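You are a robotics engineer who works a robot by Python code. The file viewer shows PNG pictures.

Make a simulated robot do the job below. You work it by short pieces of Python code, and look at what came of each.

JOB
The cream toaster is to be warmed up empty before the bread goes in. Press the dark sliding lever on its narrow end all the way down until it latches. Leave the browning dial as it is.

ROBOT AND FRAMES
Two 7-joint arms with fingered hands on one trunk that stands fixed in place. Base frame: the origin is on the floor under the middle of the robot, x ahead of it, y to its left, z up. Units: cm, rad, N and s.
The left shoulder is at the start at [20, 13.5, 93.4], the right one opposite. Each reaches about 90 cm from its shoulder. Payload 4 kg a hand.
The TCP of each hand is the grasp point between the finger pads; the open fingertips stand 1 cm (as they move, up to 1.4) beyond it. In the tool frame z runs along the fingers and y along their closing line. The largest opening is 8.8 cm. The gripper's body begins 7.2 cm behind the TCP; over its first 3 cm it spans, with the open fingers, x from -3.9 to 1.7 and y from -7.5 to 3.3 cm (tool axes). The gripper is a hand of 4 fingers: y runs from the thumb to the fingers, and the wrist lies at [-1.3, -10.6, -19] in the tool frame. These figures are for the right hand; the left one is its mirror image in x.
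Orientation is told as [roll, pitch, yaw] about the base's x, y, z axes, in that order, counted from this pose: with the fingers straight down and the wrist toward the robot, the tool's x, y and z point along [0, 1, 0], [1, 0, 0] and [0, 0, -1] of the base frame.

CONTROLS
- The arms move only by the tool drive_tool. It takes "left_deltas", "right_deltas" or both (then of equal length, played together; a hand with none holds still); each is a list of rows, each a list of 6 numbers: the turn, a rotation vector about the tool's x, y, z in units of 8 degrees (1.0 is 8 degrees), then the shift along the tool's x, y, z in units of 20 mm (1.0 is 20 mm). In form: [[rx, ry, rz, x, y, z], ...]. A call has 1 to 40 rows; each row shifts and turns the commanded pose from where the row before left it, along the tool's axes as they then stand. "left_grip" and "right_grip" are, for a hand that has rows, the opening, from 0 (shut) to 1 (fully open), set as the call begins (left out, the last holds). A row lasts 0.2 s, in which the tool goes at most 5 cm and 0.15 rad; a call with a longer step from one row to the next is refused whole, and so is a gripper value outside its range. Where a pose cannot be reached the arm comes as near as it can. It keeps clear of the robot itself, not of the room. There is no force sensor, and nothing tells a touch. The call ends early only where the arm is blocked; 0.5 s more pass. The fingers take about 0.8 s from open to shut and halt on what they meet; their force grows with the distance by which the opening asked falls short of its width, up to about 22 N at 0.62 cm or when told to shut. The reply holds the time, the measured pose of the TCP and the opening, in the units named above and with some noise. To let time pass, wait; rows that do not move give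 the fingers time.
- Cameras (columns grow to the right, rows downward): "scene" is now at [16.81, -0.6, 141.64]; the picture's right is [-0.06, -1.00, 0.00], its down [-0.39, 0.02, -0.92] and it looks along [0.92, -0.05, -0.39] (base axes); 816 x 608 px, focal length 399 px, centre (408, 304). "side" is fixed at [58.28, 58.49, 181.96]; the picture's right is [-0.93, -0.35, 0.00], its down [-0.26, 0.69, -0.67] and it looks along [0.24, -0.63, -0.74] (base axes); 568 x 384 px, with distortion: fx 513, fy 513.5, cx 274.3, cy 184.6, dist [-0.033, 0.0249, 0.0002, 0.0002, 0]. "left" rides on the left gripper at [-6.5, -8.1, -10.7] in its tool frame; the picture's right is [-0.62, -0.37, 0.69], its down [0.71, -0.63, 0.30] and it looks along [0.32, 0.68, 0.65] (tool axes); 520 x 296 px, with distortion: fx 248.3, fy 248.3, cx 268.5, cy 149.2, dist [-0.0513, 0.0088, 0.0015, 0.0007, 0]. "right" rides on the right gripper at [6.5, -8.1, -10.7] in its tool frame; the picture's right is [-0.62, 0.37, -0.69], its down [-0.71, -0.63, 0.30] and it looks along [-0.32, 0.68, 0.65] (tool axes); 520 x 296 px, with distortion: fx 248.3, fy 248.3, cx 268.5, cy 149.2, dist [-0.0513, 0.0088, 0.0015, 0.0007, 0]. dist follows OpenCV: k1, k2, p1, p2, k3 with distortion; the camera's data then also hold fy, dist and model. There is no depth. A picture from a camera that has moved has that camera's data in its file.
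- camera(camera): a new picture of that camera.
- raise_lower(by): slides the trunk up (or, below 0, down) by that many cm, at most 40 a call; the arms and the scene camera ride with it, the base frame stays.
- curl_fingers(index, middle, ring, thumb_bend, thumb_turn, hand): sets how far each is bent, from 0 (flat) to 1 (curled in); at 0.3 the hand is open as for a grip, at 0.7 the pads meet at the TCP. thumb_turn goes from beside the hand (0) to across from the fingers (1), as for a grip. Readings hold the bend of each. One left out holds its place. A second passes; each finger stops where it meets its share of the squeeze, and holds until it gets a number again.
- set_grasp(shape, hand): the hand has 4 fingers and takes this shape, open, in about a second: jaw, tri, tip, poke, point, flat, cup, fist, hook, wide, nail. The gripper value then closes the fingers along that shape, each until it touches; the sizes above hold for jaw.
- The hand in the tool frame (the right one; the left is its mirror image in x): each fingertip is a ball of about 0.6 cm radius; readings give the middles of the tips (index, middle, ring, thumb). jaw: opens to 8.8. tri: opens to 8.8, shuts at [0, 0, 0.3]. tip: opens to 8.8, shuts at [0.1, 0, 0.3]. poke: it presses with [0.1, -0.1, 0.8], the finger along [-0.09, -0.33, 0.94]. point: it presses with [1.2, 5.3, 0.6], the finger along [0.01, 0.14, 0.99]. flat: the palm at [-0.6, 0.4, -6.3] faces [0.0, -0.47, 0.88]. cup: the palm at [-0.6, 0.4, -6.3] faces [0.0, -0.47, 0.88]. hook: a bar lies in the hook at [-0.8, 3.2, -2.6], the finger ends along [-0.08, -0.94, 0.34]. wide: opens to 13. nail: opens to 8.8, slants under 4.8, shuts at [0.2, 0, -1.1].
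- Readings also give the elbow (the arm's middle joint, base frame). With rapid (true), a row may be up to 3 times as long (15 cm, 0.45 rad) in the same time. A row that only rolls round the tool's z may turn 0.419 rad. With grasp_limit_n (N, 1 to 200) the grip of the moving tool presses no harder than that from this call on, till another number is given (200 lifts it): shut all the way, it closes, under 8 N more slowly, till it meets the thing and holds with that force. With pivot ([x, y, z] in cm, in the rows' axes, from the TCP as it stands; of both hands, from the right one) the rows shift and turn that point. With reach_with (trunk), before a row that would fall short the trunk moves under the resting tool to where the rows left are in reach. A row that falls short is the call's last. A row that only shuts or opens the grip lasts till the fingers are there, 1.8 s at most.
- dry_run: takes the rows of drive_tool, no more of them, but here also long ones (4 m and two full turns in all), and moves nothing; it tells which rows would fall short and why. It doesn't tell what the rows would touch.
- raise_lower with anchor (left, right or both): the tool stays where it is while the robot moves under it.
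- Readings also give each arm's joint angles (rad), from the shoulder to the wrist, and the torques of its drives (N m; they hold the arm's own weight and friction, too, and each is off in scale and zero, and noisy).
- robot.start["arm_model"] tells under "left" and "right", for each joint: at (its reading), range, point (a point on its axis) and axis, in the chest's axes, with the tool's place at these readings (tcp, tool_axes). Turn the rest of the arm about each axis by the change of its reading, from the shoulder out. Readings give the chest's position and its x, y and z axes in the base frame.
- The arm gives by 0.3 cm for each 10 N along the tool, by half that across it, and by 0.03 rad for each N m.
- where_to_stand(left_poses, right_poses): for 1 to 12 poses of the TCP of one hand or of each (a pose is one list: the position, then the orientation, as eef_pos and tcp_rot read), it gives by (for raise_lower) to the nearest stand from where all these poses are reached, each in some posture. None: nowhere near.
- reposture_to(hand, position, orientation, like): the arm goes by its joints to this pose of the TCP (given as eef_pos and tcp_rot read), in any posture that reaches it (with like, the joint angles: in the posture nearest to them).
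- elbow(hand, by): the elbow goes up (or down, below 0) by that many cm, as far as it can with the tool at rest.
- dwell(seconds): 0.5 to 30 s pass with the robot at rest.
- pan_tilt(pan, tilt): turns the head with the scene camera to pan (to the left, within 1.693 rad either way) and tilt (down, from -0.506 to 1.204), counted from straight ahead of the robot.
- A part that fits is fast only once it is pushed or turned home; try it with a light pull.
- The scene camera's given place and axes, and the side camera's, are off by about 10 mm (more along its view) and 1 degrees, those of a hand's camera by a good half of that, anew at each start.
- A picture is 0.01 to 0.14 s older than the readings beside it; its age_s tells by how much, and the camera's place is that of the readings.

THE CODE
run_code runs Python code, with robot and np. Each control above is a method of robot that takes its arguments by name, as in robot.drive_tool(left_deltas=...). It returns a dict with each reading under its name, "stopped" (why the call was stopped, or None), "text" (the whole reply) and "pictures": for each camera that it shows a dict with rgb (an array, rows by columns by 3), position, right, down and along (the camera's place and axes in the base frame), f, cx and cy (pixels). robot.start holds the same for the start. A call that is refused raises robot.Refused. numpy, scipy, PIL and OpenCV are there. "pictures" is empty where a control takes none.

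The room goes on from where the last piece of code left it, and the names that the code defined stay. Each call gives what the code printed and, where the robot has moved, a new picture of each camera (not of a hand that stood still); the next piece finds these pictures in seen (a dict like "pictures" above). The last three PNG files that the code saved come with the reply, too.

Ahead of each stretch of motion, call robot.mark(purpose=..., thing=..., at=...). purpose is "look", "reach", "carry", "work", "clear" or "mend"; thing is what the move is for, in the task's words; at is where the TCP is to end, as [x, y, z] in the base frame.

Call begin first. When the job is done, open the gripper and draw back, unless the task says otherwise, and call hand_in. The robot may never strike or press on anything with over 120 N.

Request:
begin()

```text
The code runs in /workdir/runs/start0.
time: 0.0
left_eef_pos: [55.0, 30.97, 134.54]
left_tcp_rot: [0.0, 0.001, 0.001]
left_opening: 8.75
left_shape: jaw
left_bend: [0.3, 0.3, 0.3, 0.3, 0.97]
left_fingertips: [[-0.52, 4.93, 0.26], [0.91, 4.97, 0.32], [2.32, 5.03, -0.02], [-0.03, -4.97, 0.11]]
left_joint angles: [0.464, 0.23, -0.358, 0.529, 0.548, 1.855, -0.49]
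left_joint torques: [0.79, -9.5, -0.8, -3.93, 0.21, -0.51, 0.12]
left_elbow: [29.95, 19.99, 127.59]
right_eef_pos: [58.1, -19.31, 125.66]
right_tcp_rot: [-0.001, 0.001, 0.001]
right_opening: 8.77
right_shape: jaw
right_bend: [0.3, 0.3, 0.3, 0.3, 0.97]
right_fingertips: [[0.48, 4.98, 0.17], [-0.88, 4.97, 0.26], [-2.24, 5.0, -0.04], [-0.04, -4.97, 0.1]]
right_joint angles: [0.127, -0.103, -0.106, 1.304, 0.134, 1.311, -0.229]
right_joint torques: [-0.06, -5.44, 0.03, -5.87, 0.1, -0.47, 0.02]
right_elbow: [19.63, -13.86, 129.61]
trunk travel left (down, up): [-38.9, 38.1]
chest position: [20.0, -0.05, 93.49]
chest axes: [[1.0, -0.0002, -0.0012], [0.0002, 1.0, -0.0001], [0.0012, 0.0001, 1.0]]
head pan, tilt: [-0.058, 0.396]
at 0 s; pictures: scene, right, left, side
```

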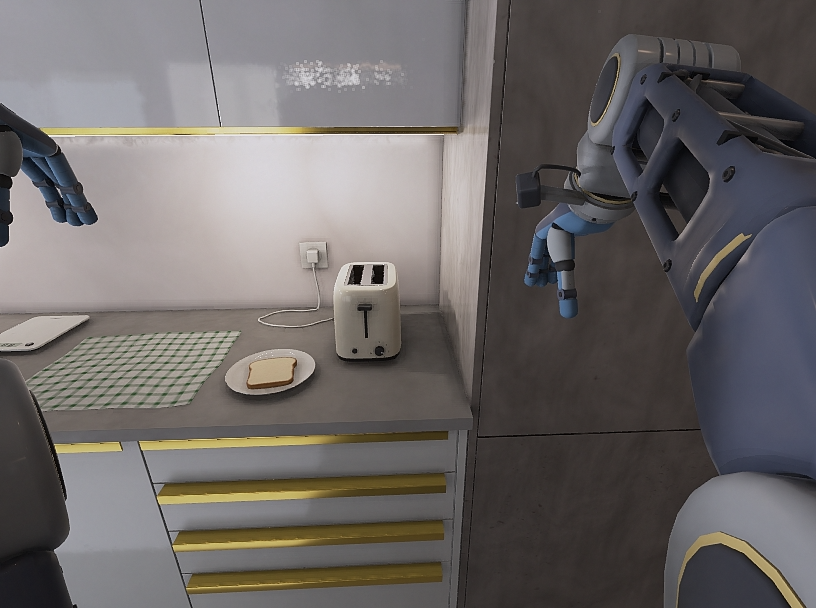

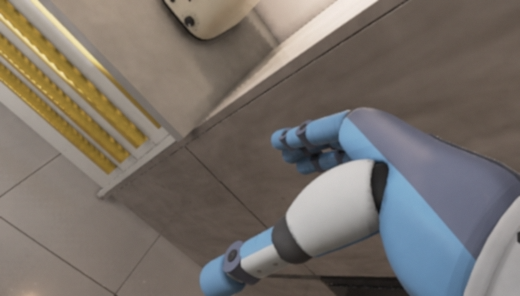

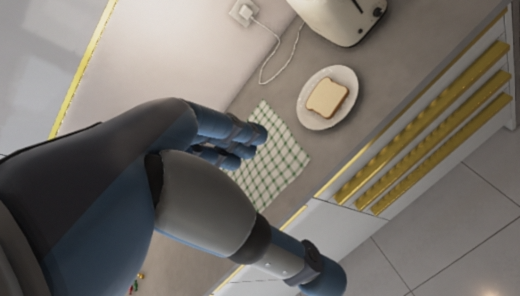

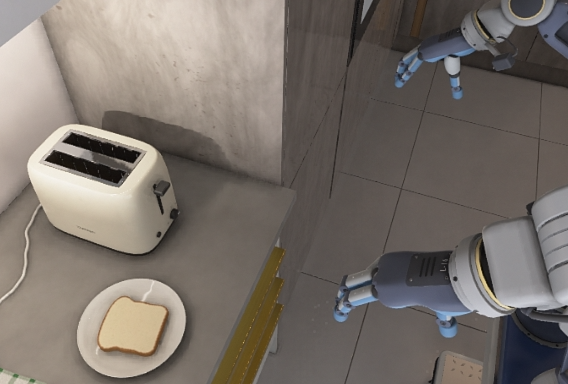

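```python
import numpy as np, cv2
from PIL import Image
S=robot.start
print(S.keys())
for k,p in S['pictures'].items():
    print(k,{a:(np.round(b,4) if a not in('rgb','model') and not isinstance(b,str) else (b.shape if a=='rgb' else b)) for a,b in p.items()})
def crop(p,x0,y0,x1,y1,s,name):
    im=Image.fromarray(p['rgb'][y0:y1,x0:x1]).resize(((x1-x0)*s,(y1-y0)*s),Image.BICUBIC)
    im.save(name)
crop(S['pictures']['scene'],320,250,420,370,8,'a.png')
crop(S['pictures']['side'],100,130,200,260,8,'b.png')
crop(S['pictures']['left'],300,0,420,60,8,'c.png')
print(S['arm_model'])
```

```text
dict_keys(['stopped', 'text', 'time', 'left_eef_pos', 'left_tcp_rot', 'left_opening', 'left_shape', 'left_bend', 'left_fingertips', 'left_joint angles', 'left_joint torques', 'left_elbow', 'right_eef_pos', 'right_tcp_rot', 'right_opening', 'right_shape', 'right_bend', 'right_fingertips', 'right_joint angles', 'right_joint torques', 'right_elbow', 'trunk travel left (down, up)', 'chest position', 'chest axes', 'head pan, tilt', 'pictures', 'arm_model'])
scene {'position': array([ 16.81,  -0.6 , 141.64]), 'right': array([-5.730e-02, -9.984e-01,  2.000e-04]), 'down': array([-0.3861,  0.022 , -0.9222]), 'along': array([ 0.9207, -0.0529, -0.3867]), 'f': np.float64(398.9), 'cx': np.float64(408.0), 'cy': np.float64(304.0), 'age_s': np.float64(0.023), 'rgb': (608, 816, 3)}
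right {'position': array([ 50.17, -12.95, 136.28]), 'right': array([ 0.3689, -0.6203,  0.6922]), 'down': array([-0.6311, -0.7138, -0.3034]), 'along': array([ 0.6824, -0.3249, -0.6549]), 'f': np.float64(248.3), 'cx': np.float64(268.5), 'cy': np.float64(149.2), 'fy': np.float64(248.3), 'dist': array([-0.0513,  0.0088,  0.0015,  0.0007,  0.    ]), 'model': 'radial', 'age_s': np.float64(0.05), 'rgb': (296, 520, 3)}
left {'position': array([ 46.83,  24.32, 145.33]), 'right': array([-0.3687, -0.6189, -0.6936]), 'down': array([-0.6302,  0.7149, -0.3028]), 'along': array([ 0.6832,  0.3255, -0.6536]), 'f': np.float64(248.3), 'cx': np.float64(268.5), 'cy': np.float64(149.2), 'fy': np.float64(248.3), 'dist': array([-0.0513,  0.0088,  0.0015,  0.0007,  0.    ]), 'model': 'radial', 'age_s': np.float64(0.045), 'rgb': (296, 520, 3)}
side {'position': array([ 58.28,  58.49, 181.96]), 'right': array([-0.9349, -0.3549,  0.    ]), 'down': array([-0.2638,  0.6948, -0.6691]), 'along': array([ 0.2375, -0.6256, -0.7431]), 'f': np.float64(513.0), 'cx': np.float64(274.3), 'cy': np.float64(184.6), 'fy': np.float64(513.5), 'dist': array([-0.033 ,  0.0249,  0.0002,  0.0002,  0.    ]), 'model': 'radial', 'age_s': np.float64(0.095), 'rgb': (384, 568, 3)}
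{'left': {'at': [0.46461, 0.22951, -0.35779, 0.52918, 0.54751, 1.85441, -0.49079], 'range': [[-2.16421, 2.16421], [-1.46608, 2.05949], [-2.56563, 2.56563], [0.03491, 2.56563], [-2.86234, 2.86234], [-2.00713, 2.00713], [-3.00197, 3.00197]], 'point': [[-0.09, 13.49, -14.95], [-0.11, 13.49, 0.05], [2.08, 14.59, 10.58], [9.62, 19.83, 34.37], [13.08, 22.34, 44.37], [24.1, 32.17, 60.32], [28.32, 32.17, 54.73]], 'axis': [[-0.0012, -0.0001, 1.0], [-0.4481, 0.894, -0.0004], [-0.2023, -0.1019, -0.974], [-0.7247, 0.6846, 0.0789], [-0.5071, -0.4523, -0.7337], [-0.3758, 0.8821, -0.284], [-0.6027, 0.0001, 0.798]], 'slides': [False, False, False, False, False, False, False], 'tcp': [34.71, 30.91, 41.35], 'tool_axes': [[0.0003, 1.0, 0.0001], [1.0, -0.0003, 0.0011], [0.0011, 0.0001, -1.0]]}, 'right': {'at': [0.12689, -0.10315, -0.10629, 1.30359, 0.13491, 1.31092, -0.22829], 'range': [[-2.16421, 2.16421], [-1.46608, 2.05949], [-2.56563, 2.56563], [0.03491, 2.56563], [-2.86234, 2.86234], [-2.00713, 2.00713], [-3.00197, 3.00197]], 'point': [[-0.09, -13.51, -14.95], [-0.11, -13.51, 0.05], [-1.23, -13.37, 10.8], [-0.25, -13.9, 36.28], [7.7, -15.86, 43.43], [27.39, -20.62, 51.31], [31.61, -20.62, 45.72]], 'axis': [[0.0012, 0.0001, -1.0], [0.1266, 0.992, 0.0002], [-0.1033, 0.0129, 0.9946], [0.2306, 0.973, 0.0113], [0.9059, -0.2189, 0.3624], [0.1807, 0.974, 0.1365], [0.6028, -0.0001, -0.7979]], 'slides': [False, False, False, False, False, False, False], 'tcp': [38.0, -19.36, 32.34], 'tool_axes': [[0.0002, 1.0, 0.0001], [1.0, -0.0002, 0.0012], [0.0012, 0.0001, -1.0]]}}
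at 0 s; pictures: a.png, b.png, c.png
```

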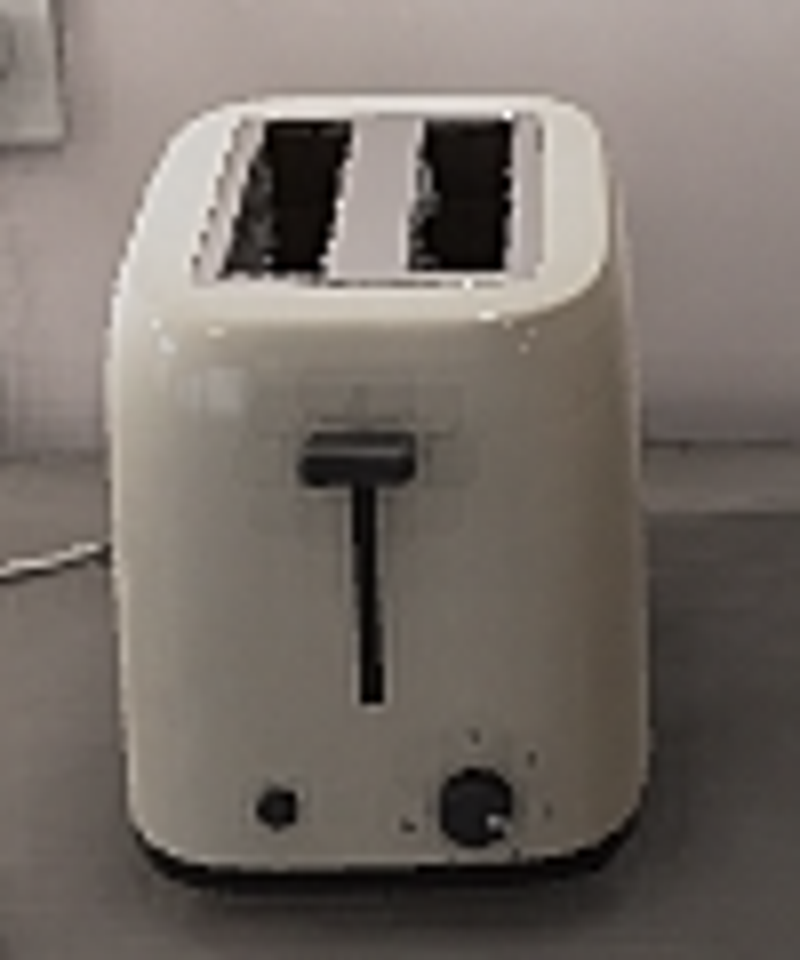

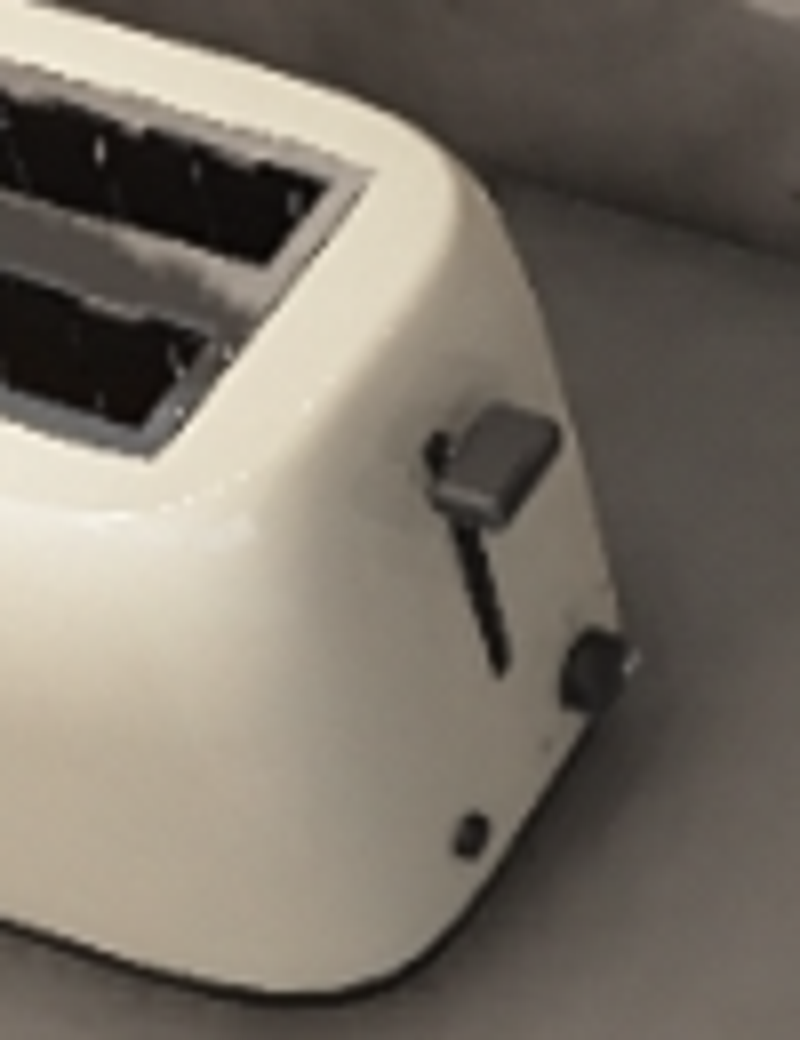

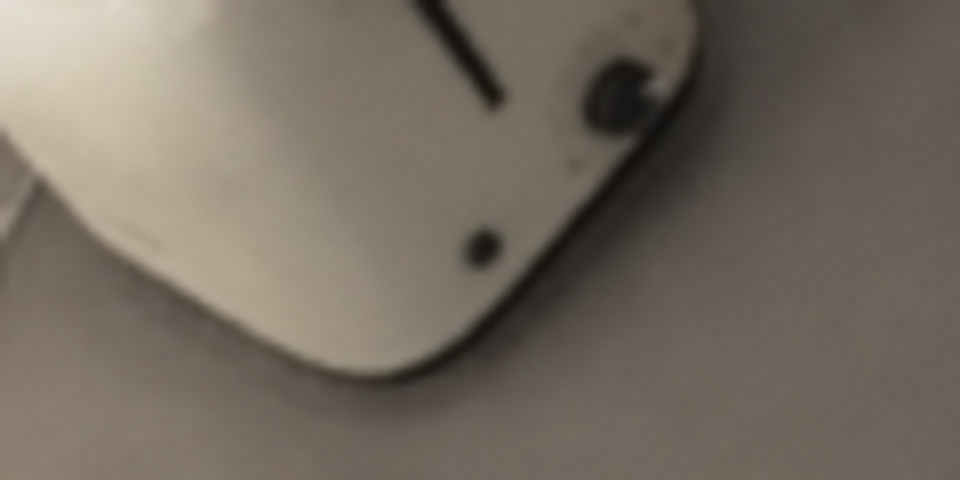

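```python
def ray(p,u,v):
    fx=p['f'];fy=p.get('fy',fx)
    if 'dist' in p:
        K=np.array([[fx,0,p['cx']],[0,fy,p['cy']],[0,0,1.]])
        x,y=cv2.undistortPoints(np.array([[[u,v]]],float),K,np.array(p['dist'],float))[0,0]
    else: x,y=(u-p['cx'])/fx,(v-p['cy'])/fy
    d=x*np.array(p['right'])+y*np.array(p['down'])+np.array(p['along'])
    return np.array(p['position'],float),d/np.linalg.norm(d)
def tri(*rs):
    A=np.zeros((3,3));b=np.zeros(3)
    for o,d in rs:
        M=np.eye(3)-np.outer(d,d);A+=M;b+=M@o
    X=np.linalg.solve(A,b)
    return X,[round(float(np.linalg.norm(np.cross(X-o,d))),2) for o,d in rs]
def proj(p,X):
    X=np.atleast_2d(np.array(X,float))-np.array(p['position'])
    c=np.stack([X@np.array(p['right']),X@np.array(p['down']),X@np.array(p['along'])],1)
    fx=p['f'];fy=p.get('fy',fx)
    K=np.array([[fx,0,p['cx']],[0,fy,p['cy']],[0,0,1.]])
    return cv2.projectPoints(c,np.zeros(3),np.zeros(3),K,np.array(p.get('dist',np.zeros(5)),float))[0][:,0]
P=S['pictures']
sc=lambda u,v:ray(P['scene'],320+u/8,250+v/8)
sd=lambda u,v:ray(P['side'],100+u/8,130+v/8)
lf=lambda u,v:ray(P['left'],300+u/8,v/8)
pts={'lever top':(sc(360,445),sd(495,455)),
'slot bot':(sc(372,703),sd(502,675),lf(497,105)),
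'slot bot2':(sc(372,703),sd(502,675)),
'button':(sc(277,808),sd(472,836),lf(483,248)),
'button2':(sc(277,808),sd(472,836)),
'dial mark':(sc(496,823),sd(632,660),lf(652,90)),
'top FL':(sc(192,283),sd(152,460)),
'top FR':(sc(535,285),sd(372,173)),
'top BL':(sc(238,115),ray(P['side'],41,160)),
'top BR':(sc(543,113),ray(P['side'],71,129)),
}
for k,v in pts.items():
    X,e=tri(*v);print(k,X.round(2),e)
crop(P['side'],10,110,200,270,5,'b.png')
crop(P['right'],150,0,290,60,7,'c.png')
```

```text
lever top [102.66   3.96 106.04] [0.77, 0.77]
slot bot [104.14   4.08  96.97] [0.82, 0.7, 0.21]
slot bot2 [104.07   4.04  96.87] [0.75, 0.75]
button [103.97   7.07  93.54] [0.87, 0.81, 0.17]
button2 [103.91   7.02  93.47] [0.84, 0.84]
dial mark [102.77   0.3   93.51] [0.92, 0.9, 0.15]
top FL [108.46   9.15 109.01] [0.75, 0.75]
top FR [108.63  -1.26 108.77] [0.86, 0.86]
top BL [126.67   8.91 109.07] [1.18, 1.18]
top BR [127.41  -1.72 108.52] [0.91, 0.91]
at 0 s; pictures: b.png, c.png
```

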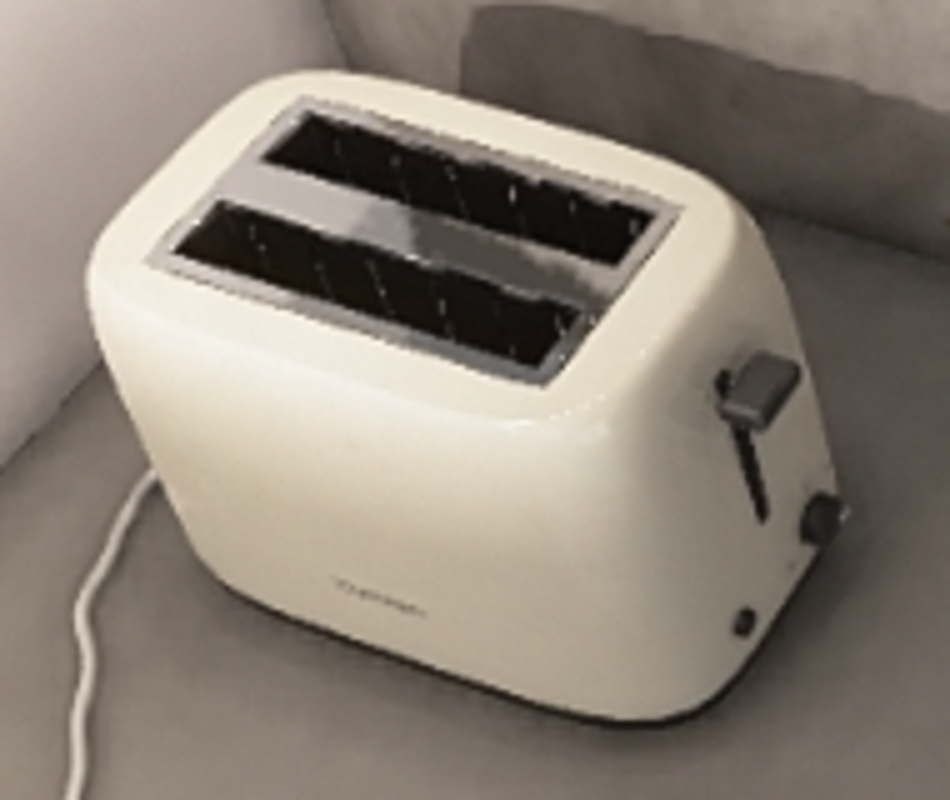

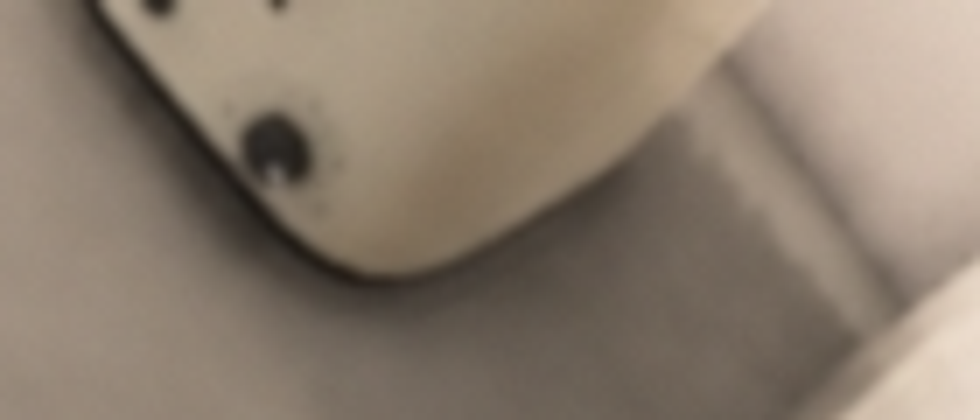

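```python
from scipy.spatial.transform import Rotation as Rot, Slerp
R0=np.array([[0,1,0],[1,0,0],[0,0,-1.]]).T
def Rof(rpy): return Rot.from_euler('xyz',rpy).as_matrix()@R0
def tips(r,h):
    return np.array(r[h+'_eef_pos'])+np.array(r[h+'_fingertips'])@Rof(r[h+'_tcp_rot']).T
def overlay(p,Xs,box,s,name=None):
    x0,y0,x1,y1=box
    im=np.array(Image.fromarray(p['rgb'][y0:y1,x0:x1]).resize(((x1-x0)*s,(y1-y0)*s),Image.BICUBIC))
    if len(Xs):
      for u,v in proj(p,Xs):
        cv2.circle(im,(int((u-x0)*s),int((v-y0)*s)),3,(255,0,0),-1)
    if name: Image.fromarray(im).save(name)
    return im
T=np.vstack([tips(S,'left'),tips(S,'right')])
print(T.round(2)); print(proj(P['scene'],T).round(1)); print(proj(P['side'],T).round(1))
a=overlay(P['scene'],T,(0,160,120,260),5);b=overlay(P['scene'],T,(490,230,610,330),5)
Image.fromarray(np.hstack([a,b])).save('a.png')
a=overlay(P['side'],T,(320,270,470,350),6);b=overlay(P['side'],T,(350,35,500,115),6)
Image.fromarray(np.vstack([a,b])).save('b.png')
def rows_for(poses):
    out=[]
    for (p0,Ra),(p1,Rb) in zip(poses[:-1],poses[1:]):
        rv=Rot.from_matrix(Ra.T@Rb).as_rotvec()
        out.append([float(x) for x in np.r_[np.degrees(rv)/8,Ra.T@(p1-p0)/2]])
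    return out
def line(p0,Ra,p1,Rb,n,ease=True):
    t=np.linspace(0,1,n+1)
    if ease: t=0.5*t+0.5*(3*t**2-2*t**3)
    sl=Slerp([0,1],Rot.from_matrix([Ra,Rb]))
    return [(np.array(p0)+(np.array(p1)-np.array(p0))*s,sl(min(1,max(0,s))).as_matrix()) for s in t]
p0=np.array(S['left_eef_pos']);Ra=Rof(S['left_tcp_rot'])
for pitch in(-0.7,-0.8,-0.95):
    Rb=Rof([0,pitch,-0.1])
    ps=line(p0,Ra,[98,4,112],Rb,16)
    ps+=line([98,4,112],Rb,[102.4,4,108],Rb,3)[1:]+line([102.4,4,108],Rb,[102.4,4,96.5],Rb,8)[1:]
    print(pitch,robot.dry_run(left_deltas=rows_for(ps))['text'])
```

```text
[[ 59.93  30.45 134.28]
 [ 59.97  31.88 134.22]
 [ 60.03  33.3  134.55]
 [ 50.03  30.94 134.43]
 [ 63.08 -18.83 125.48]
 [ 63.07 -20.19 125.4 ]
 [ 63.1  -21.54 125.7 ]
 [ 53.13 -19.36 125.57]]
[[ 81.5 214.5]
 [ 67.5 215.2]
 [ 52.4 211.9]
 [-12.1 234.9]
 [532.5 277. ]
 [543.1 277.5]
 [554.  275. ]
 [571.3 307.8]]
[[354.9 299.7]
 [350.9 311.5]
 [347.  321.6]
 [450.7 334.3]
 [402.6  88.4]
 [404.1  84.4]
 [405.7  78.8]
 [459.7  98.9]]
-0.7 every row is in reach
left fingertips at the last pose, as now bent (base frame): [[106.1, 3.0, 99.7], [106.4, 4.4, 99.7], [106.3, 5.8, 99.9], [98.6, 4.3, 93.4]]
-0.8 every row is in reach
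left fingertips at the last pose, as now bent (base frame): [[105.7, 3.0, 100.1], [106.0, 4.4, 100.1], [106.0, 5.8, 100.3], [98.9, 4.2, 93.0]]
-0.95 every row is in reach
left fingertips at the last pose, as now bent (base frame): [[105.2, 3.1, 100.6], [105.5, 4.5, 100.6], [105.4, 5.9, 100.8], [99.5, 4.2, 92.6]]
at 0 s; pictures: scene, side, a.png, b.png
```

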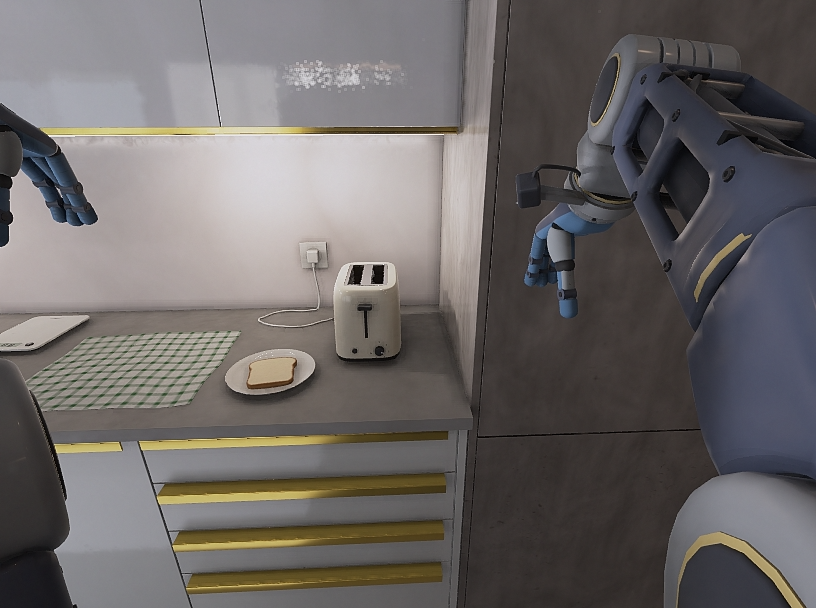

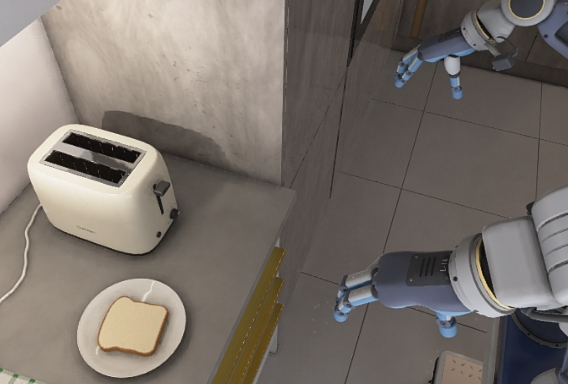

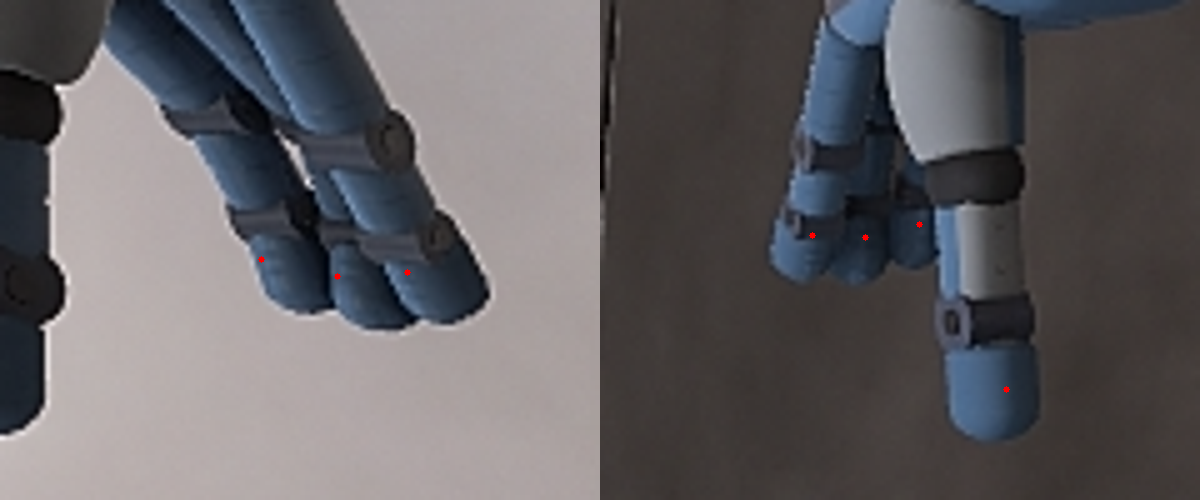

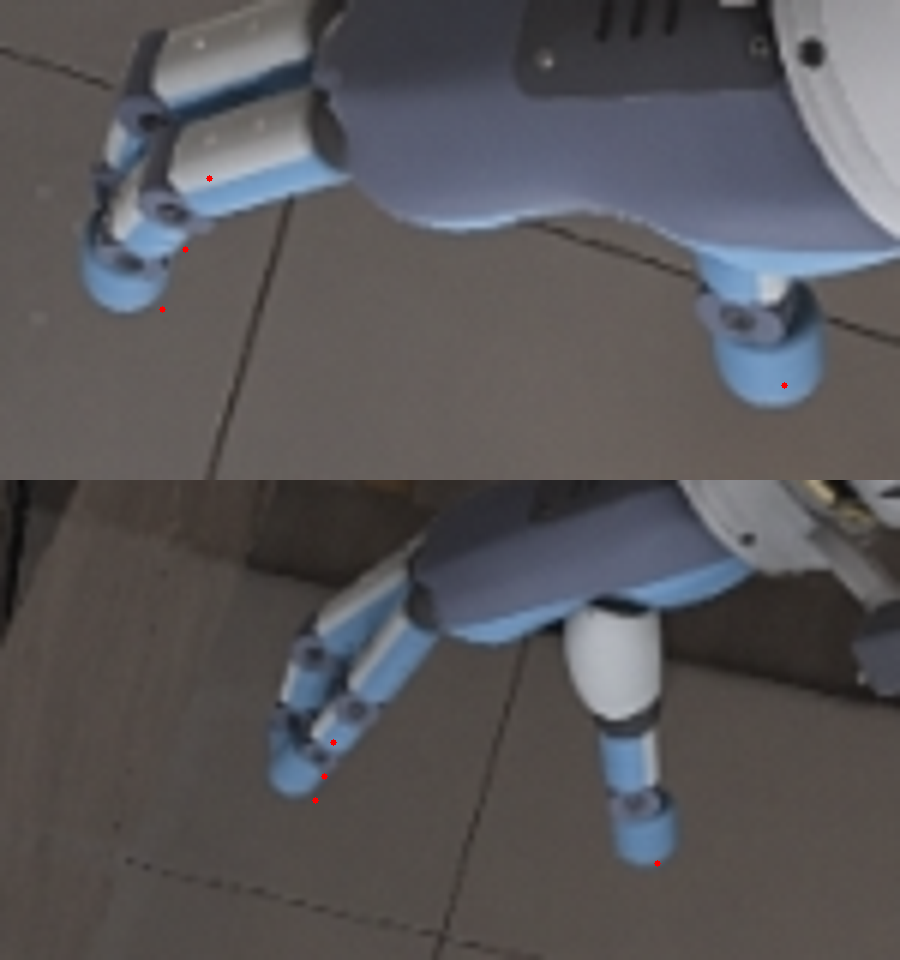

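```python
Rb=Rof([0,-0.8,-0.1]); pre=np.array([98.,4.,111.5])
robot.mark(purpose="reach",thing="dark sliding lever of the cream toaster",at=pre.tolist())
r=robot.set_grasp(shape="poke",hand="left")
print(r['text'])
p0=np.array(r['left_eef_pos']);Ra=Rof(r['left_tcp_rot'])
ps=line(p0,Ra,pre,Rb,16)
rows=rows_for(ps); print(np.abs(rows).max(0))
r=robot.drive_tool(left_deltas=rows)
print(r['text'])
```

```text
time: 1.6
left_eef_pos: [54.95, 31.0, 134.54]
left_tcp_rot: [0.0, 0.001, 0.001]
left_opening: 0.0
left_shape: poke
left_bend: [0.69, 0.91, 0.92, 1.0, 0.93]
left_fingertips: [[-0.08, 0.58, 0.43], [0.68, -0.28, -3.73], [2.04, -0.63, -4.28], [-1.03, 0.21, -3.15]]
left_joint angles: [0.466, 0.23, -0.358, 0.527, 0.55, 1.857, -0.49]
left_joint torques: [0.69, -9.35, -0.94, -4.31, 0.16, -0.51, 0.09]
left_elbow: [29.8, 20.15, 127.86]
right_eef_pos: [58.15, -19.28, 125.67]
right_tcp_rot: [-0.001, 0.001, 0.001]
right_opening: 8.76
right_shape: jaw
right_bend: [0.3, 0.3, 0.3, 0.3, 0.97]
right_fingertips: [[0.48, 4.98, 0.17], [-0.88, 4.97, 0.26], [-2.24, 5.0, -0.04], [-0.04, -4.97, 0.1]]
right_joint angles: [0.127, -0.101, -0.106, 1.3, 0.134, 1.312, -0.227]
right_joint torques: [-0.05, -5.41, 0.04, -5.77, 0.11, -0.46, 0.03]
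right_elbow: [19.98, -14.01, 129.44]
trunk travel left (down, up): [-38.9, 38.1]
chest position: [20.0, -0.05, 93.49]
chest axes: [[1.0, 0.0, -0.0012], [0.0, 1.0, -0.0001], [0.0012, 0.0001, 1.0]]
head pan, tilt: [-0.058, 0.396]
[0.44639406 0.02250878 0.05331258 0.97204488 1.38546396 1.56142409]
time: 6.0
left_eef_pos: [97.78, 3.89, 111.73]
left_tcp_rot: [0.005, -0.796, -0.105]
left_opening: 0.0
left_shape: poke
left_bend: [0.71, 0.93, 0.95, 1.0, 1.0]
left_fingertips: [[-0.27, 0.1, 0.32], [0.61, -0.31, -3.91], [2.14, -0.62, -4.61], [-0.54, -0.19, -3.34]]
left_joint angles: [-0.094, 0.665, 0.03, 1.082, 0.377, -0.052, -0.396]
left_joint torques: [0.19, -19.34, -0.86, -7.36, 0.07, -0.75, 0.13]
left_elbow: [45.28, 11.19, 119.52]
right_eef_pos: [58.08, -19.3, 125.68]
right_tcp_rot: [-0.001, 0.001, 0.001]
right_opening: 8.76
right_shape: jaw
right_bend: [0.3, 0.3, 0.3, 0.3, 0.97]
right_fingertips: [[0.48, 4.98, 0.17], [-0.88, 4.97, 0.26], [-2.24, 5.0, -0.04], [-0.04, -4.97, 0.1]]
right_joint angles: [0.127, -0.105, -0.106, 1.302, 0.134, 1.312, -0.227]
right_joint torques: [-0.14, -5.24, 0.14, -5.78, 0.11, -0.47, 0.02]
right_elbow: [19.9, -13.73, 129.53]
left joints allow a turn about the tool's z of: [0.873, -0.175]
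trunk travel left (down, up): [-38.9, 38.1]
chest position: [20.03, -0.07, 93.48]
chest axes: [[1.0, 0.0, -0.0015], [0.0, 1.0, 0.0001], [0.0015, -0.0001, 1.0]]
head pan, tilt: [-0.058, 0.396]
at 6 s; pictures: scene, left, side
```

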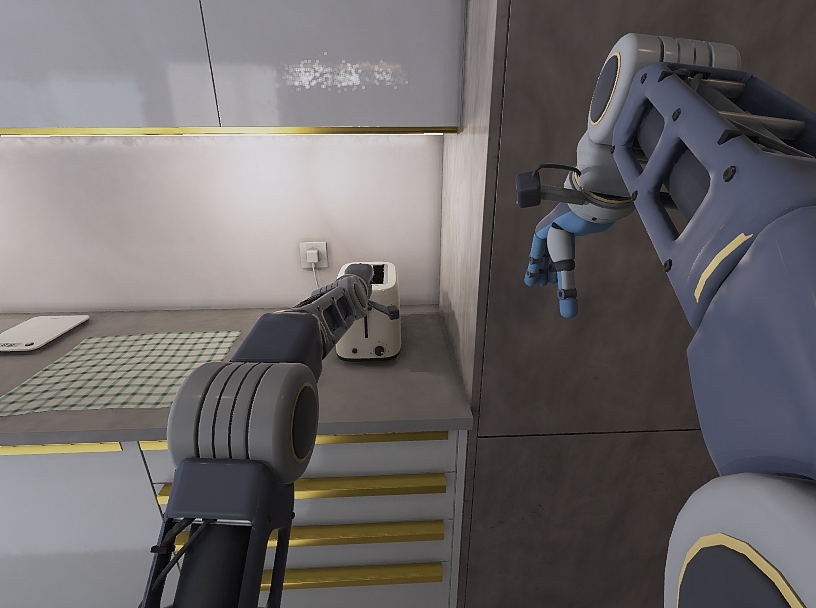

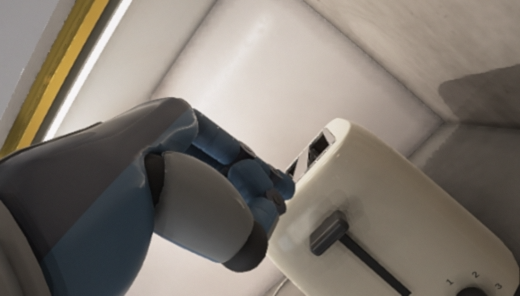

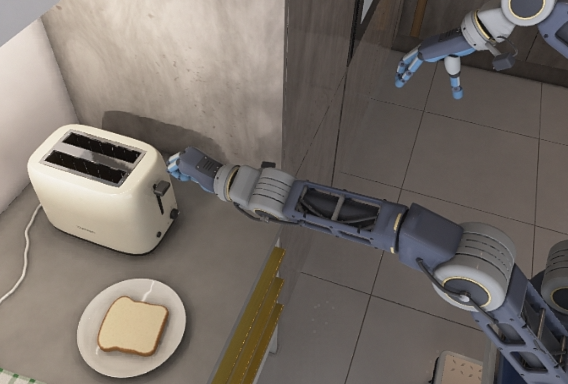

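```python
Q=dict(seen); r1=r
T=tips(r,'left');print(T.round(2))
print({k:v for k,v in Q['left'].items() if k!='rgb'})
overlay(Q['left'],np.vstack([T,[[102.66,3.96,106.04],[104.1,4.05,96.9]]]),(220,140,440,296),5,'a.png')
overlay(Q['side'],np.vstack([T,[[102.66,3.96,106.04],[104.1,4.05,96.9]]]),(140,135,230,245),9,'b.png')
crop(Q['left'],295,195,365,265,12,'c.png')
```

```text
[[ 98.05   3.59 111.58]
 [ 94.85   4.79 114.25]
 [ 94.29   6.39 114.52]
 [ 95.22   3.6  113.93]]
{'position': array([ 83.85,  -1.27, 113.25]), 'right': array([ 0.1746, -0.6395, -0.7486]), 'down': array([-0.1499,  0.7342, -0.6621]), 'along': array([0.9732, 0.2278, 0.0323]), 'f': 248.3, 'cx': 268.5, 'cy': 149.2, 'fy': 248.3, 'dist': array([-0.0513,  0.0088,  0.0015,  0.0007,  0.    ]), 'model': 'radial', 'age_s': 0.035}
at 6 s; pictures: a.png, b.png, c.png
```

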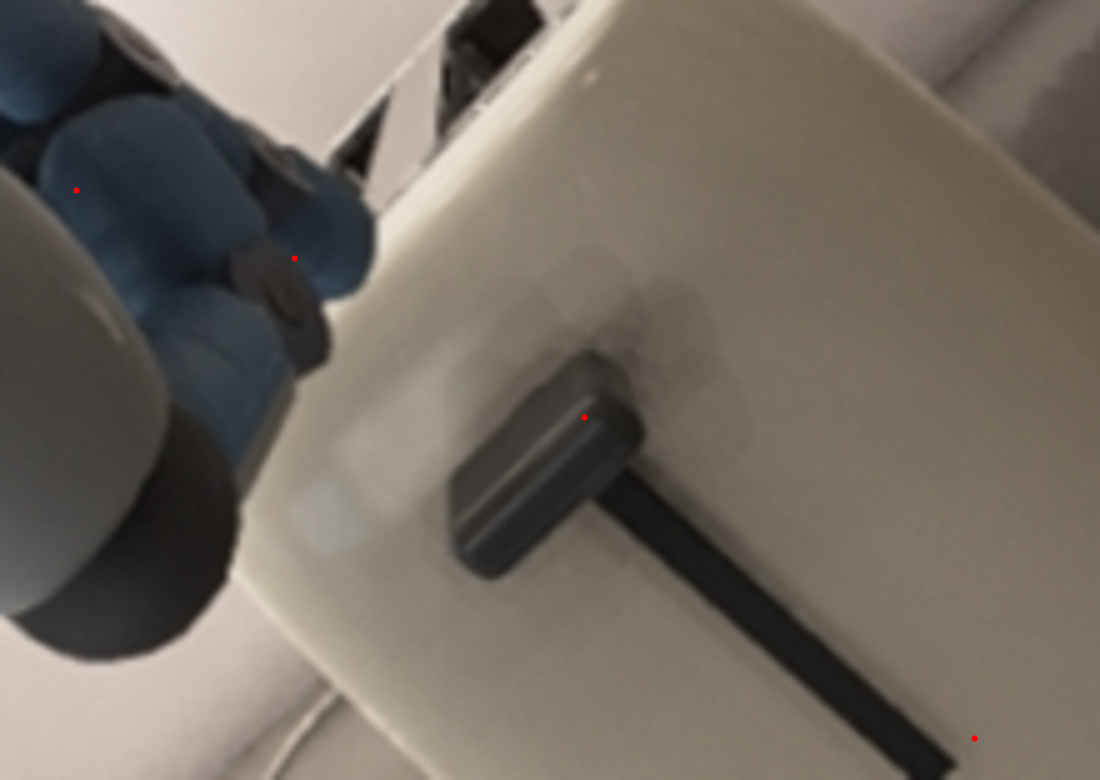

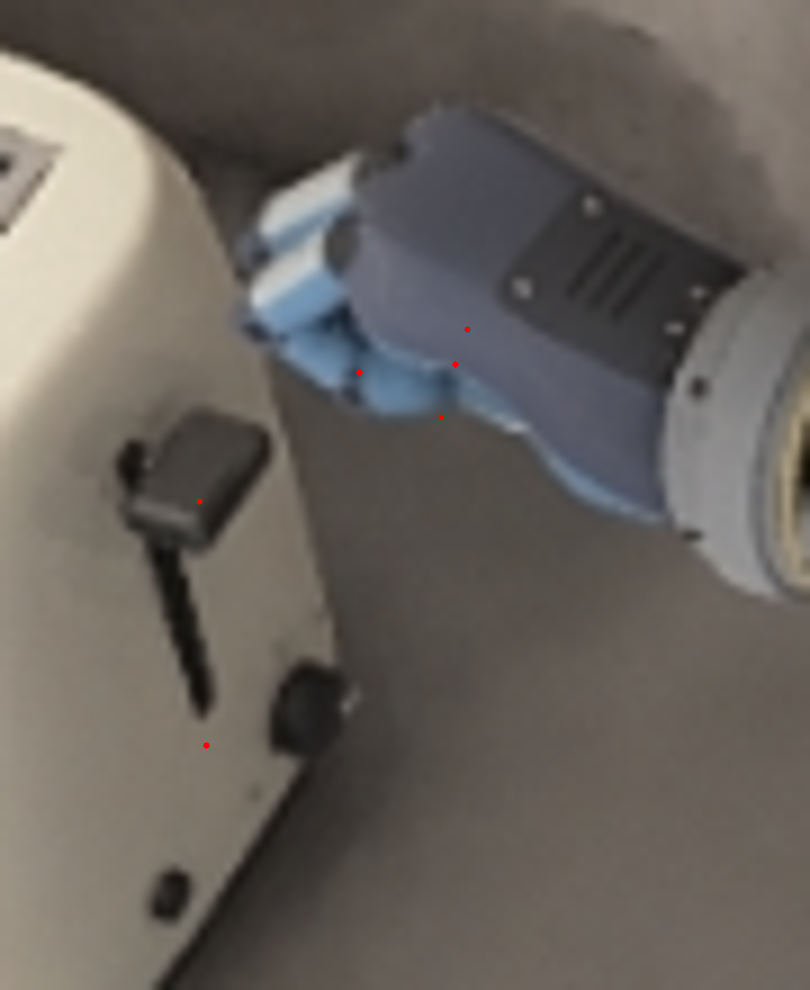

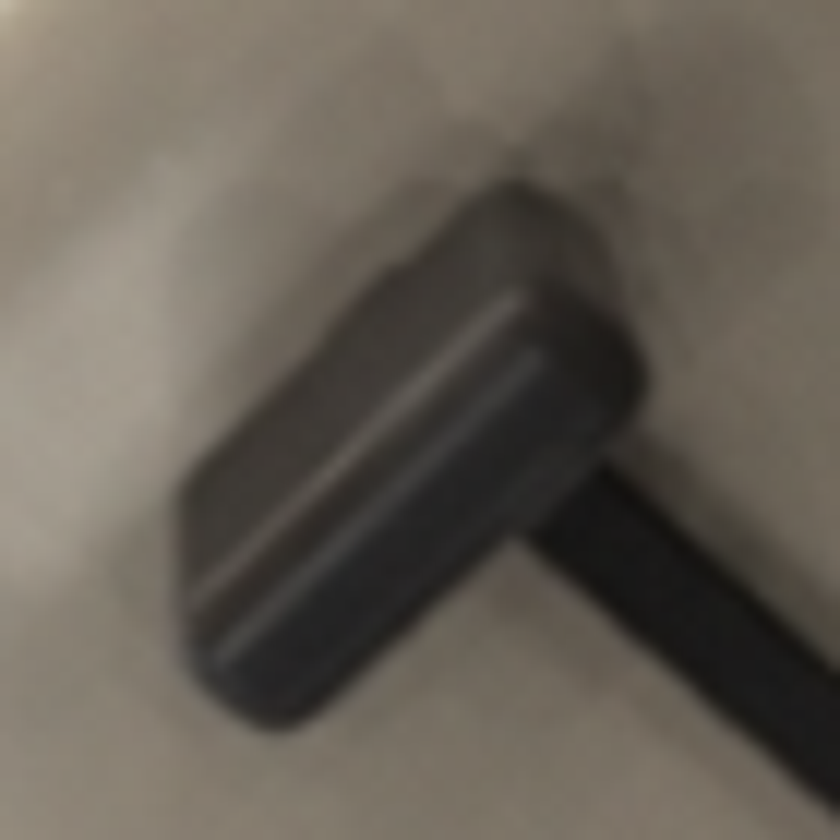

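```python
from scipy.optimize import least_squares
TL0,TR0,TL1=tips(S,'left'),tips(S,'right'),tips(r1,'left')
overlay(P['left'],TL0,(200,100,380,296),5,'a.png')
overlay(P['right'],TR0,(180,100,360,296),5,'b.png')
def corr(p,c):
    B=np.stack([p['right'],p['down'],p['along']],1).astype(float)
    B2=B@Rot.from_rotvec(c[3:]).as_matrix()
    q=dict(p);q['position']=np.array(p['position'])+B@c[:3];q['right'],q['down'],q['along']=B2.T
    return q
cams=['scene','side','left','right']
Z=lambda x0,y0,s:(lambda u,v:(x0+u/s,y0+v/s))
zs=Z(320,250,8);zd=Z(100,130,8);zl=Z(300,0,8);zr=Z(150,0,7);zq=Z(220,140,5);zc=Z(295,195,12);zd5=Z(10,110,5)
obs=[]
def O(n,c,p,uv,s=0.7): obs.append((n,c,p,np.array(uv,float),s))
O('lever','scene',P['scene'],zs(360,443));O('lever','side',P['side'],zd(497,455));O('lever','left',Q['left'],zc(355,385),1.5)
O('slot','scene',P['scene'],zs(372,703));O('slot','side',P['side'],zd(502,675));O('slot','left',P['left'],zl(497,105));O('slot','left',Q['left'],zq(942,778),1.5);O('slot','right',P['right'],zr(277,12))
O('btn','scene',P['scene'],zs(277,808));O('btn','side',P['side'],zd(472,836));O('btn','left',P['left'],zl(483,248));O('btn','right',P['right'],zr(157,2),1)
O('mark','scene',P['scene'],zs(496,823));O('mark','side',P['side'],zd(632,660));O('mark','left',P['left'],zl(652,90));O('mark','right',P['right'],zr(274,175))
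O('FL','scene',P['scene'],zs(192,283));O('FL','side',P['side'],zd(152,460))
O('FR','scene',P['scene'],zs(535,285));O('FR','side',P['side'],zd(372,173))
O('BL','scene',P['scene'],zs(238,115));O('BL','side',P['side'],zd5(143,262))
O('BR','scene',P['scene'],zs(543,113));O('BR','side',P['side'],zd5(303,95))
for X,uv in [(TL0[0],(89,215.6)),(TL0[1],(77,216.6)),(TL0[2],(61,213.6)),(TR0[0],(530,280.4)),(TR0[1],(541.6,280.8)),(TR0[2],(553.2,278)),(TR0[3],(568.6,309.4))]: O(X,'scene',P['scene'],uv,2)
for X,uv in [(TL0[2],(340.8,314.7)),(TL0[3],(448.3,329.2)),(TR0[0],(399.2,83.7)),(TR0[3],(457.5,94.2))]: O(X,'side',P['side'],uv,1.5)
O(TL1[0],'left',Q['left'],zq(308,232),2.5)
O(TL0[0],'left',P['left'],(257,134),2.5);O(TL0[3],'left',P['left'],(323,277),4)
O(TR0[0],'right',P['right'],(282,140),2.5);O(TR0[3],'right',P['right'],(221,277),4)
def solve():
    names=sorted({o[0] for o in obs if isinstance(o[0],str)})
    x0=np.r_[np.zeros(24),np.concatenate([tri(*[ray(o[2],*o[3]) for o in obs if isinstance(o[0],str) and o[0]==n])[0] for n in names])]
    def f(x):
        C={c:x[6*i:6*i+6] for i,c in enumerate(cams)};X={n:x[24+3*i:27+3*i] for i,n in enumerate(names)}
        res=[(proj(corr(p,C[c]),X[n] if isinstance(n,str) else n)[0]-uv)/s for n,c,p,uv,s in obs]
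        for c in cams:
            k=1 if c in('scene','side') else .55
            res.append(C[c]/(k*np.array([.7,.7,1.2,.012,.012,.012])))
        return np.concatenate(res)
    s=least_squares(f,x0);x=s.x;cov=np.sqrt(np.diag(np.linalg.inv(s.jac.T@s.jac)))
    C={c:x[6*i:6*i+6] for i,c in enumerate(cams)};X={n:x[24+3*i:27+3*i] for i,n in enumerate(names)}
    for c in C:print(c,C[c].round(3))
    for i,n in enumerate(names):print(n,X[n].round(2),cov[24+3*i:27+3*i].round(2))
    print(s.fun[:2*len(obs)].round(1))
    return C,X
C,X=solve()
def onz(p,uv,z):
    o,d=ray(p,*uv);return o+d*(z-o[2])/d[2]
pd=corr(P['side'],C['side'])
for uv in[(490,402),(560,425),(500,505),(432,482)]: print(onz(pd,zd(*uv),X['lever'][2]).round(2))
```

```text
scene [ 0.28   0.452 -0.654  0.014 -0.006 -0.005]
side [ 0.197  0.4    0.378 -0.006  0.005 -0.005]
left [-0.185  0.354  0.338 -0.     0.006  0.001]
right [-0.083  0.006 -0.341  0.002  0.001  0.001]
BL [125.01  10.04 109.89] [0.54 0.25 0.35]
BR [125.27  -0.58 109.64] [0.55 0.27 0.35]
FL [106.88   9.92 109.89] [0.39 0.19 0.28]
FR [107.08  -0.35 109.64] [0.4  0.2  0.28]
btn [102.44   7.77  94.53] [0.38 0.18 0.32]
lever [101.23   4.72 106.92] [0.32 0.14 0.18]
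mark [101.21   1.18  94.59] [0.38 0.17 0.32]
slot [102.7    4.79  97.84] [0.35 0.14 0.28]
[ 0.1  0.1 -0.1 -0.3 -0.1  0.2 -0.   0.2 -0.3 -0.5  0.3  0.1  0.4 -0.2
 -0.6 -0.5  0.  -0.2  0.1  0.3  0.   0.   0.3  0.  -0.4 -0.5  0.2  0.8
  0.1 -0.3  0.5  0.4 -0.1  0.1 -0.  -0.1  0.1 -0.1 -0.   0.1  0.2 -0.3
  0.   0.3 -0.3  0.3  0.  -0.3  0.3  0.4 -0.6  0.2  0.2  0.   0.7 -0.2
  0.1 -0.1 -0.3  0.1  0.2  0.2  1.1  0.6 -1.2 -0.4  0.7 -0.4 -0.1 -0.1
 -0.3  0.1 -0.3  1.2 -0.4 -0.8  0.1  0.1 -0.3  0. ]
[102.21   3.28 106.92]
[100.25   3.33 106.92]
[100.35   6.12 106.92]
[102.24   6.07 106.92]
at 6 s; pictures: a.png, b.png
```

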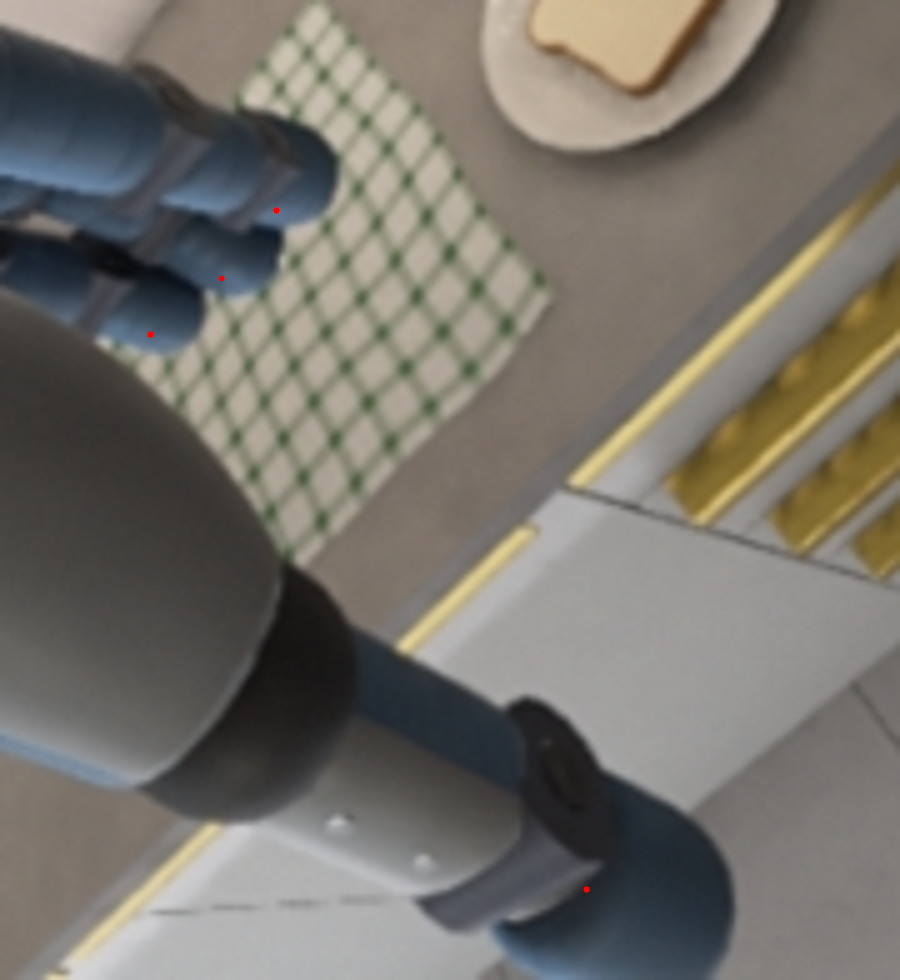

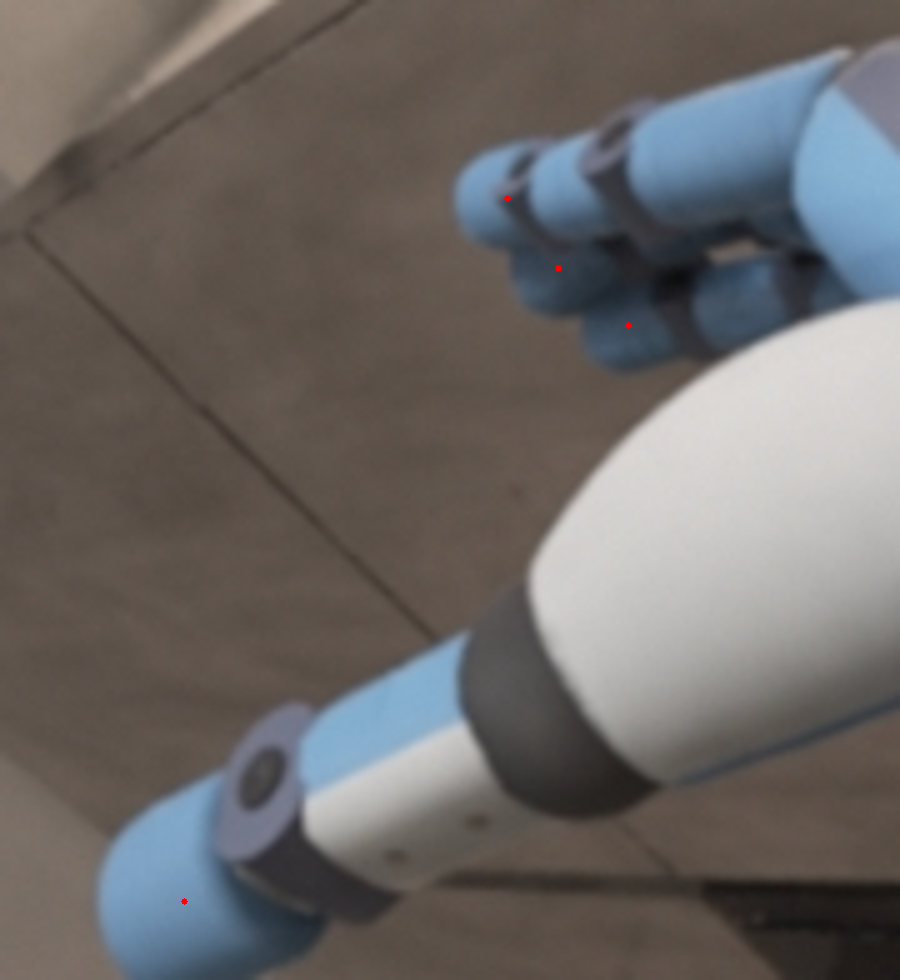

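```python
p0=np.array(r['left_eef_pos']);Ra=Rof(r['left_tcp_rot'])
off=tips(r,'left')[0]-p0
tgt=np.array([101.2,4.72,108.4])-off
robot.mark(purpose="reach",thing="dark sliding lever of the cream toaster",at=tgt.round(2).tolist())
d=tgt-p0
ps=[(p0+d*np.array([a,a,b]),Ra) for a,b in[(0,0),(.25,.15),(.6,.42),(.88,.75),(1,1)]]
r=robot.drive_tool(left_deltas=rows_for(ps))
def show(r):
    for k in['stopped','time','left_eef_pos','left_tcp_rot','left_bend','left_fingertips','left_joint angles','left_joint torques']:print(k,r[k])
    print('tip',tips(r,'left')[0].round(2))
show(r); r2=r
pl=robot.camera(camera='left')['pictures']['left'];pd=robot.camera(camera='side')['pictures']['side']
M=np.vstack([tips(r,'left')[:1],[X['lever'],X['slot']]])
overlay(corr(pl,C['left']),M,(220,120,440,296),5,'a.png')
overlay(corr(pd,C['side']),M,(140,135,230,245),9,'b.png')
```

```text
stopped None
time 7.3
left_eef_pos [101.06, 4.92, 108.63]
left_tcp_rot [0.005, -0.796, -0.105]
left_bend [0.71, 0.93, 0.95, 1.0, 1.0]
left_fingertips [[-0.27, 0.1, 0.32], [0.61, -0.31, -3.91], [2.14, -0.62, -4.61], [-0.54, -0.19, -3.34]]
left_joint angles [-0.047, 0.792, 0.084, 0.946, 0.346, -0.04, -0.408]
left_joint torques [0.91, -20.43, 0.07, -6.82, -0.08, -0.93, 0.09]
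tip [101.33   4.62 108.48]
at 7 s; pictures: scene, left, side, a.png, b.png
```

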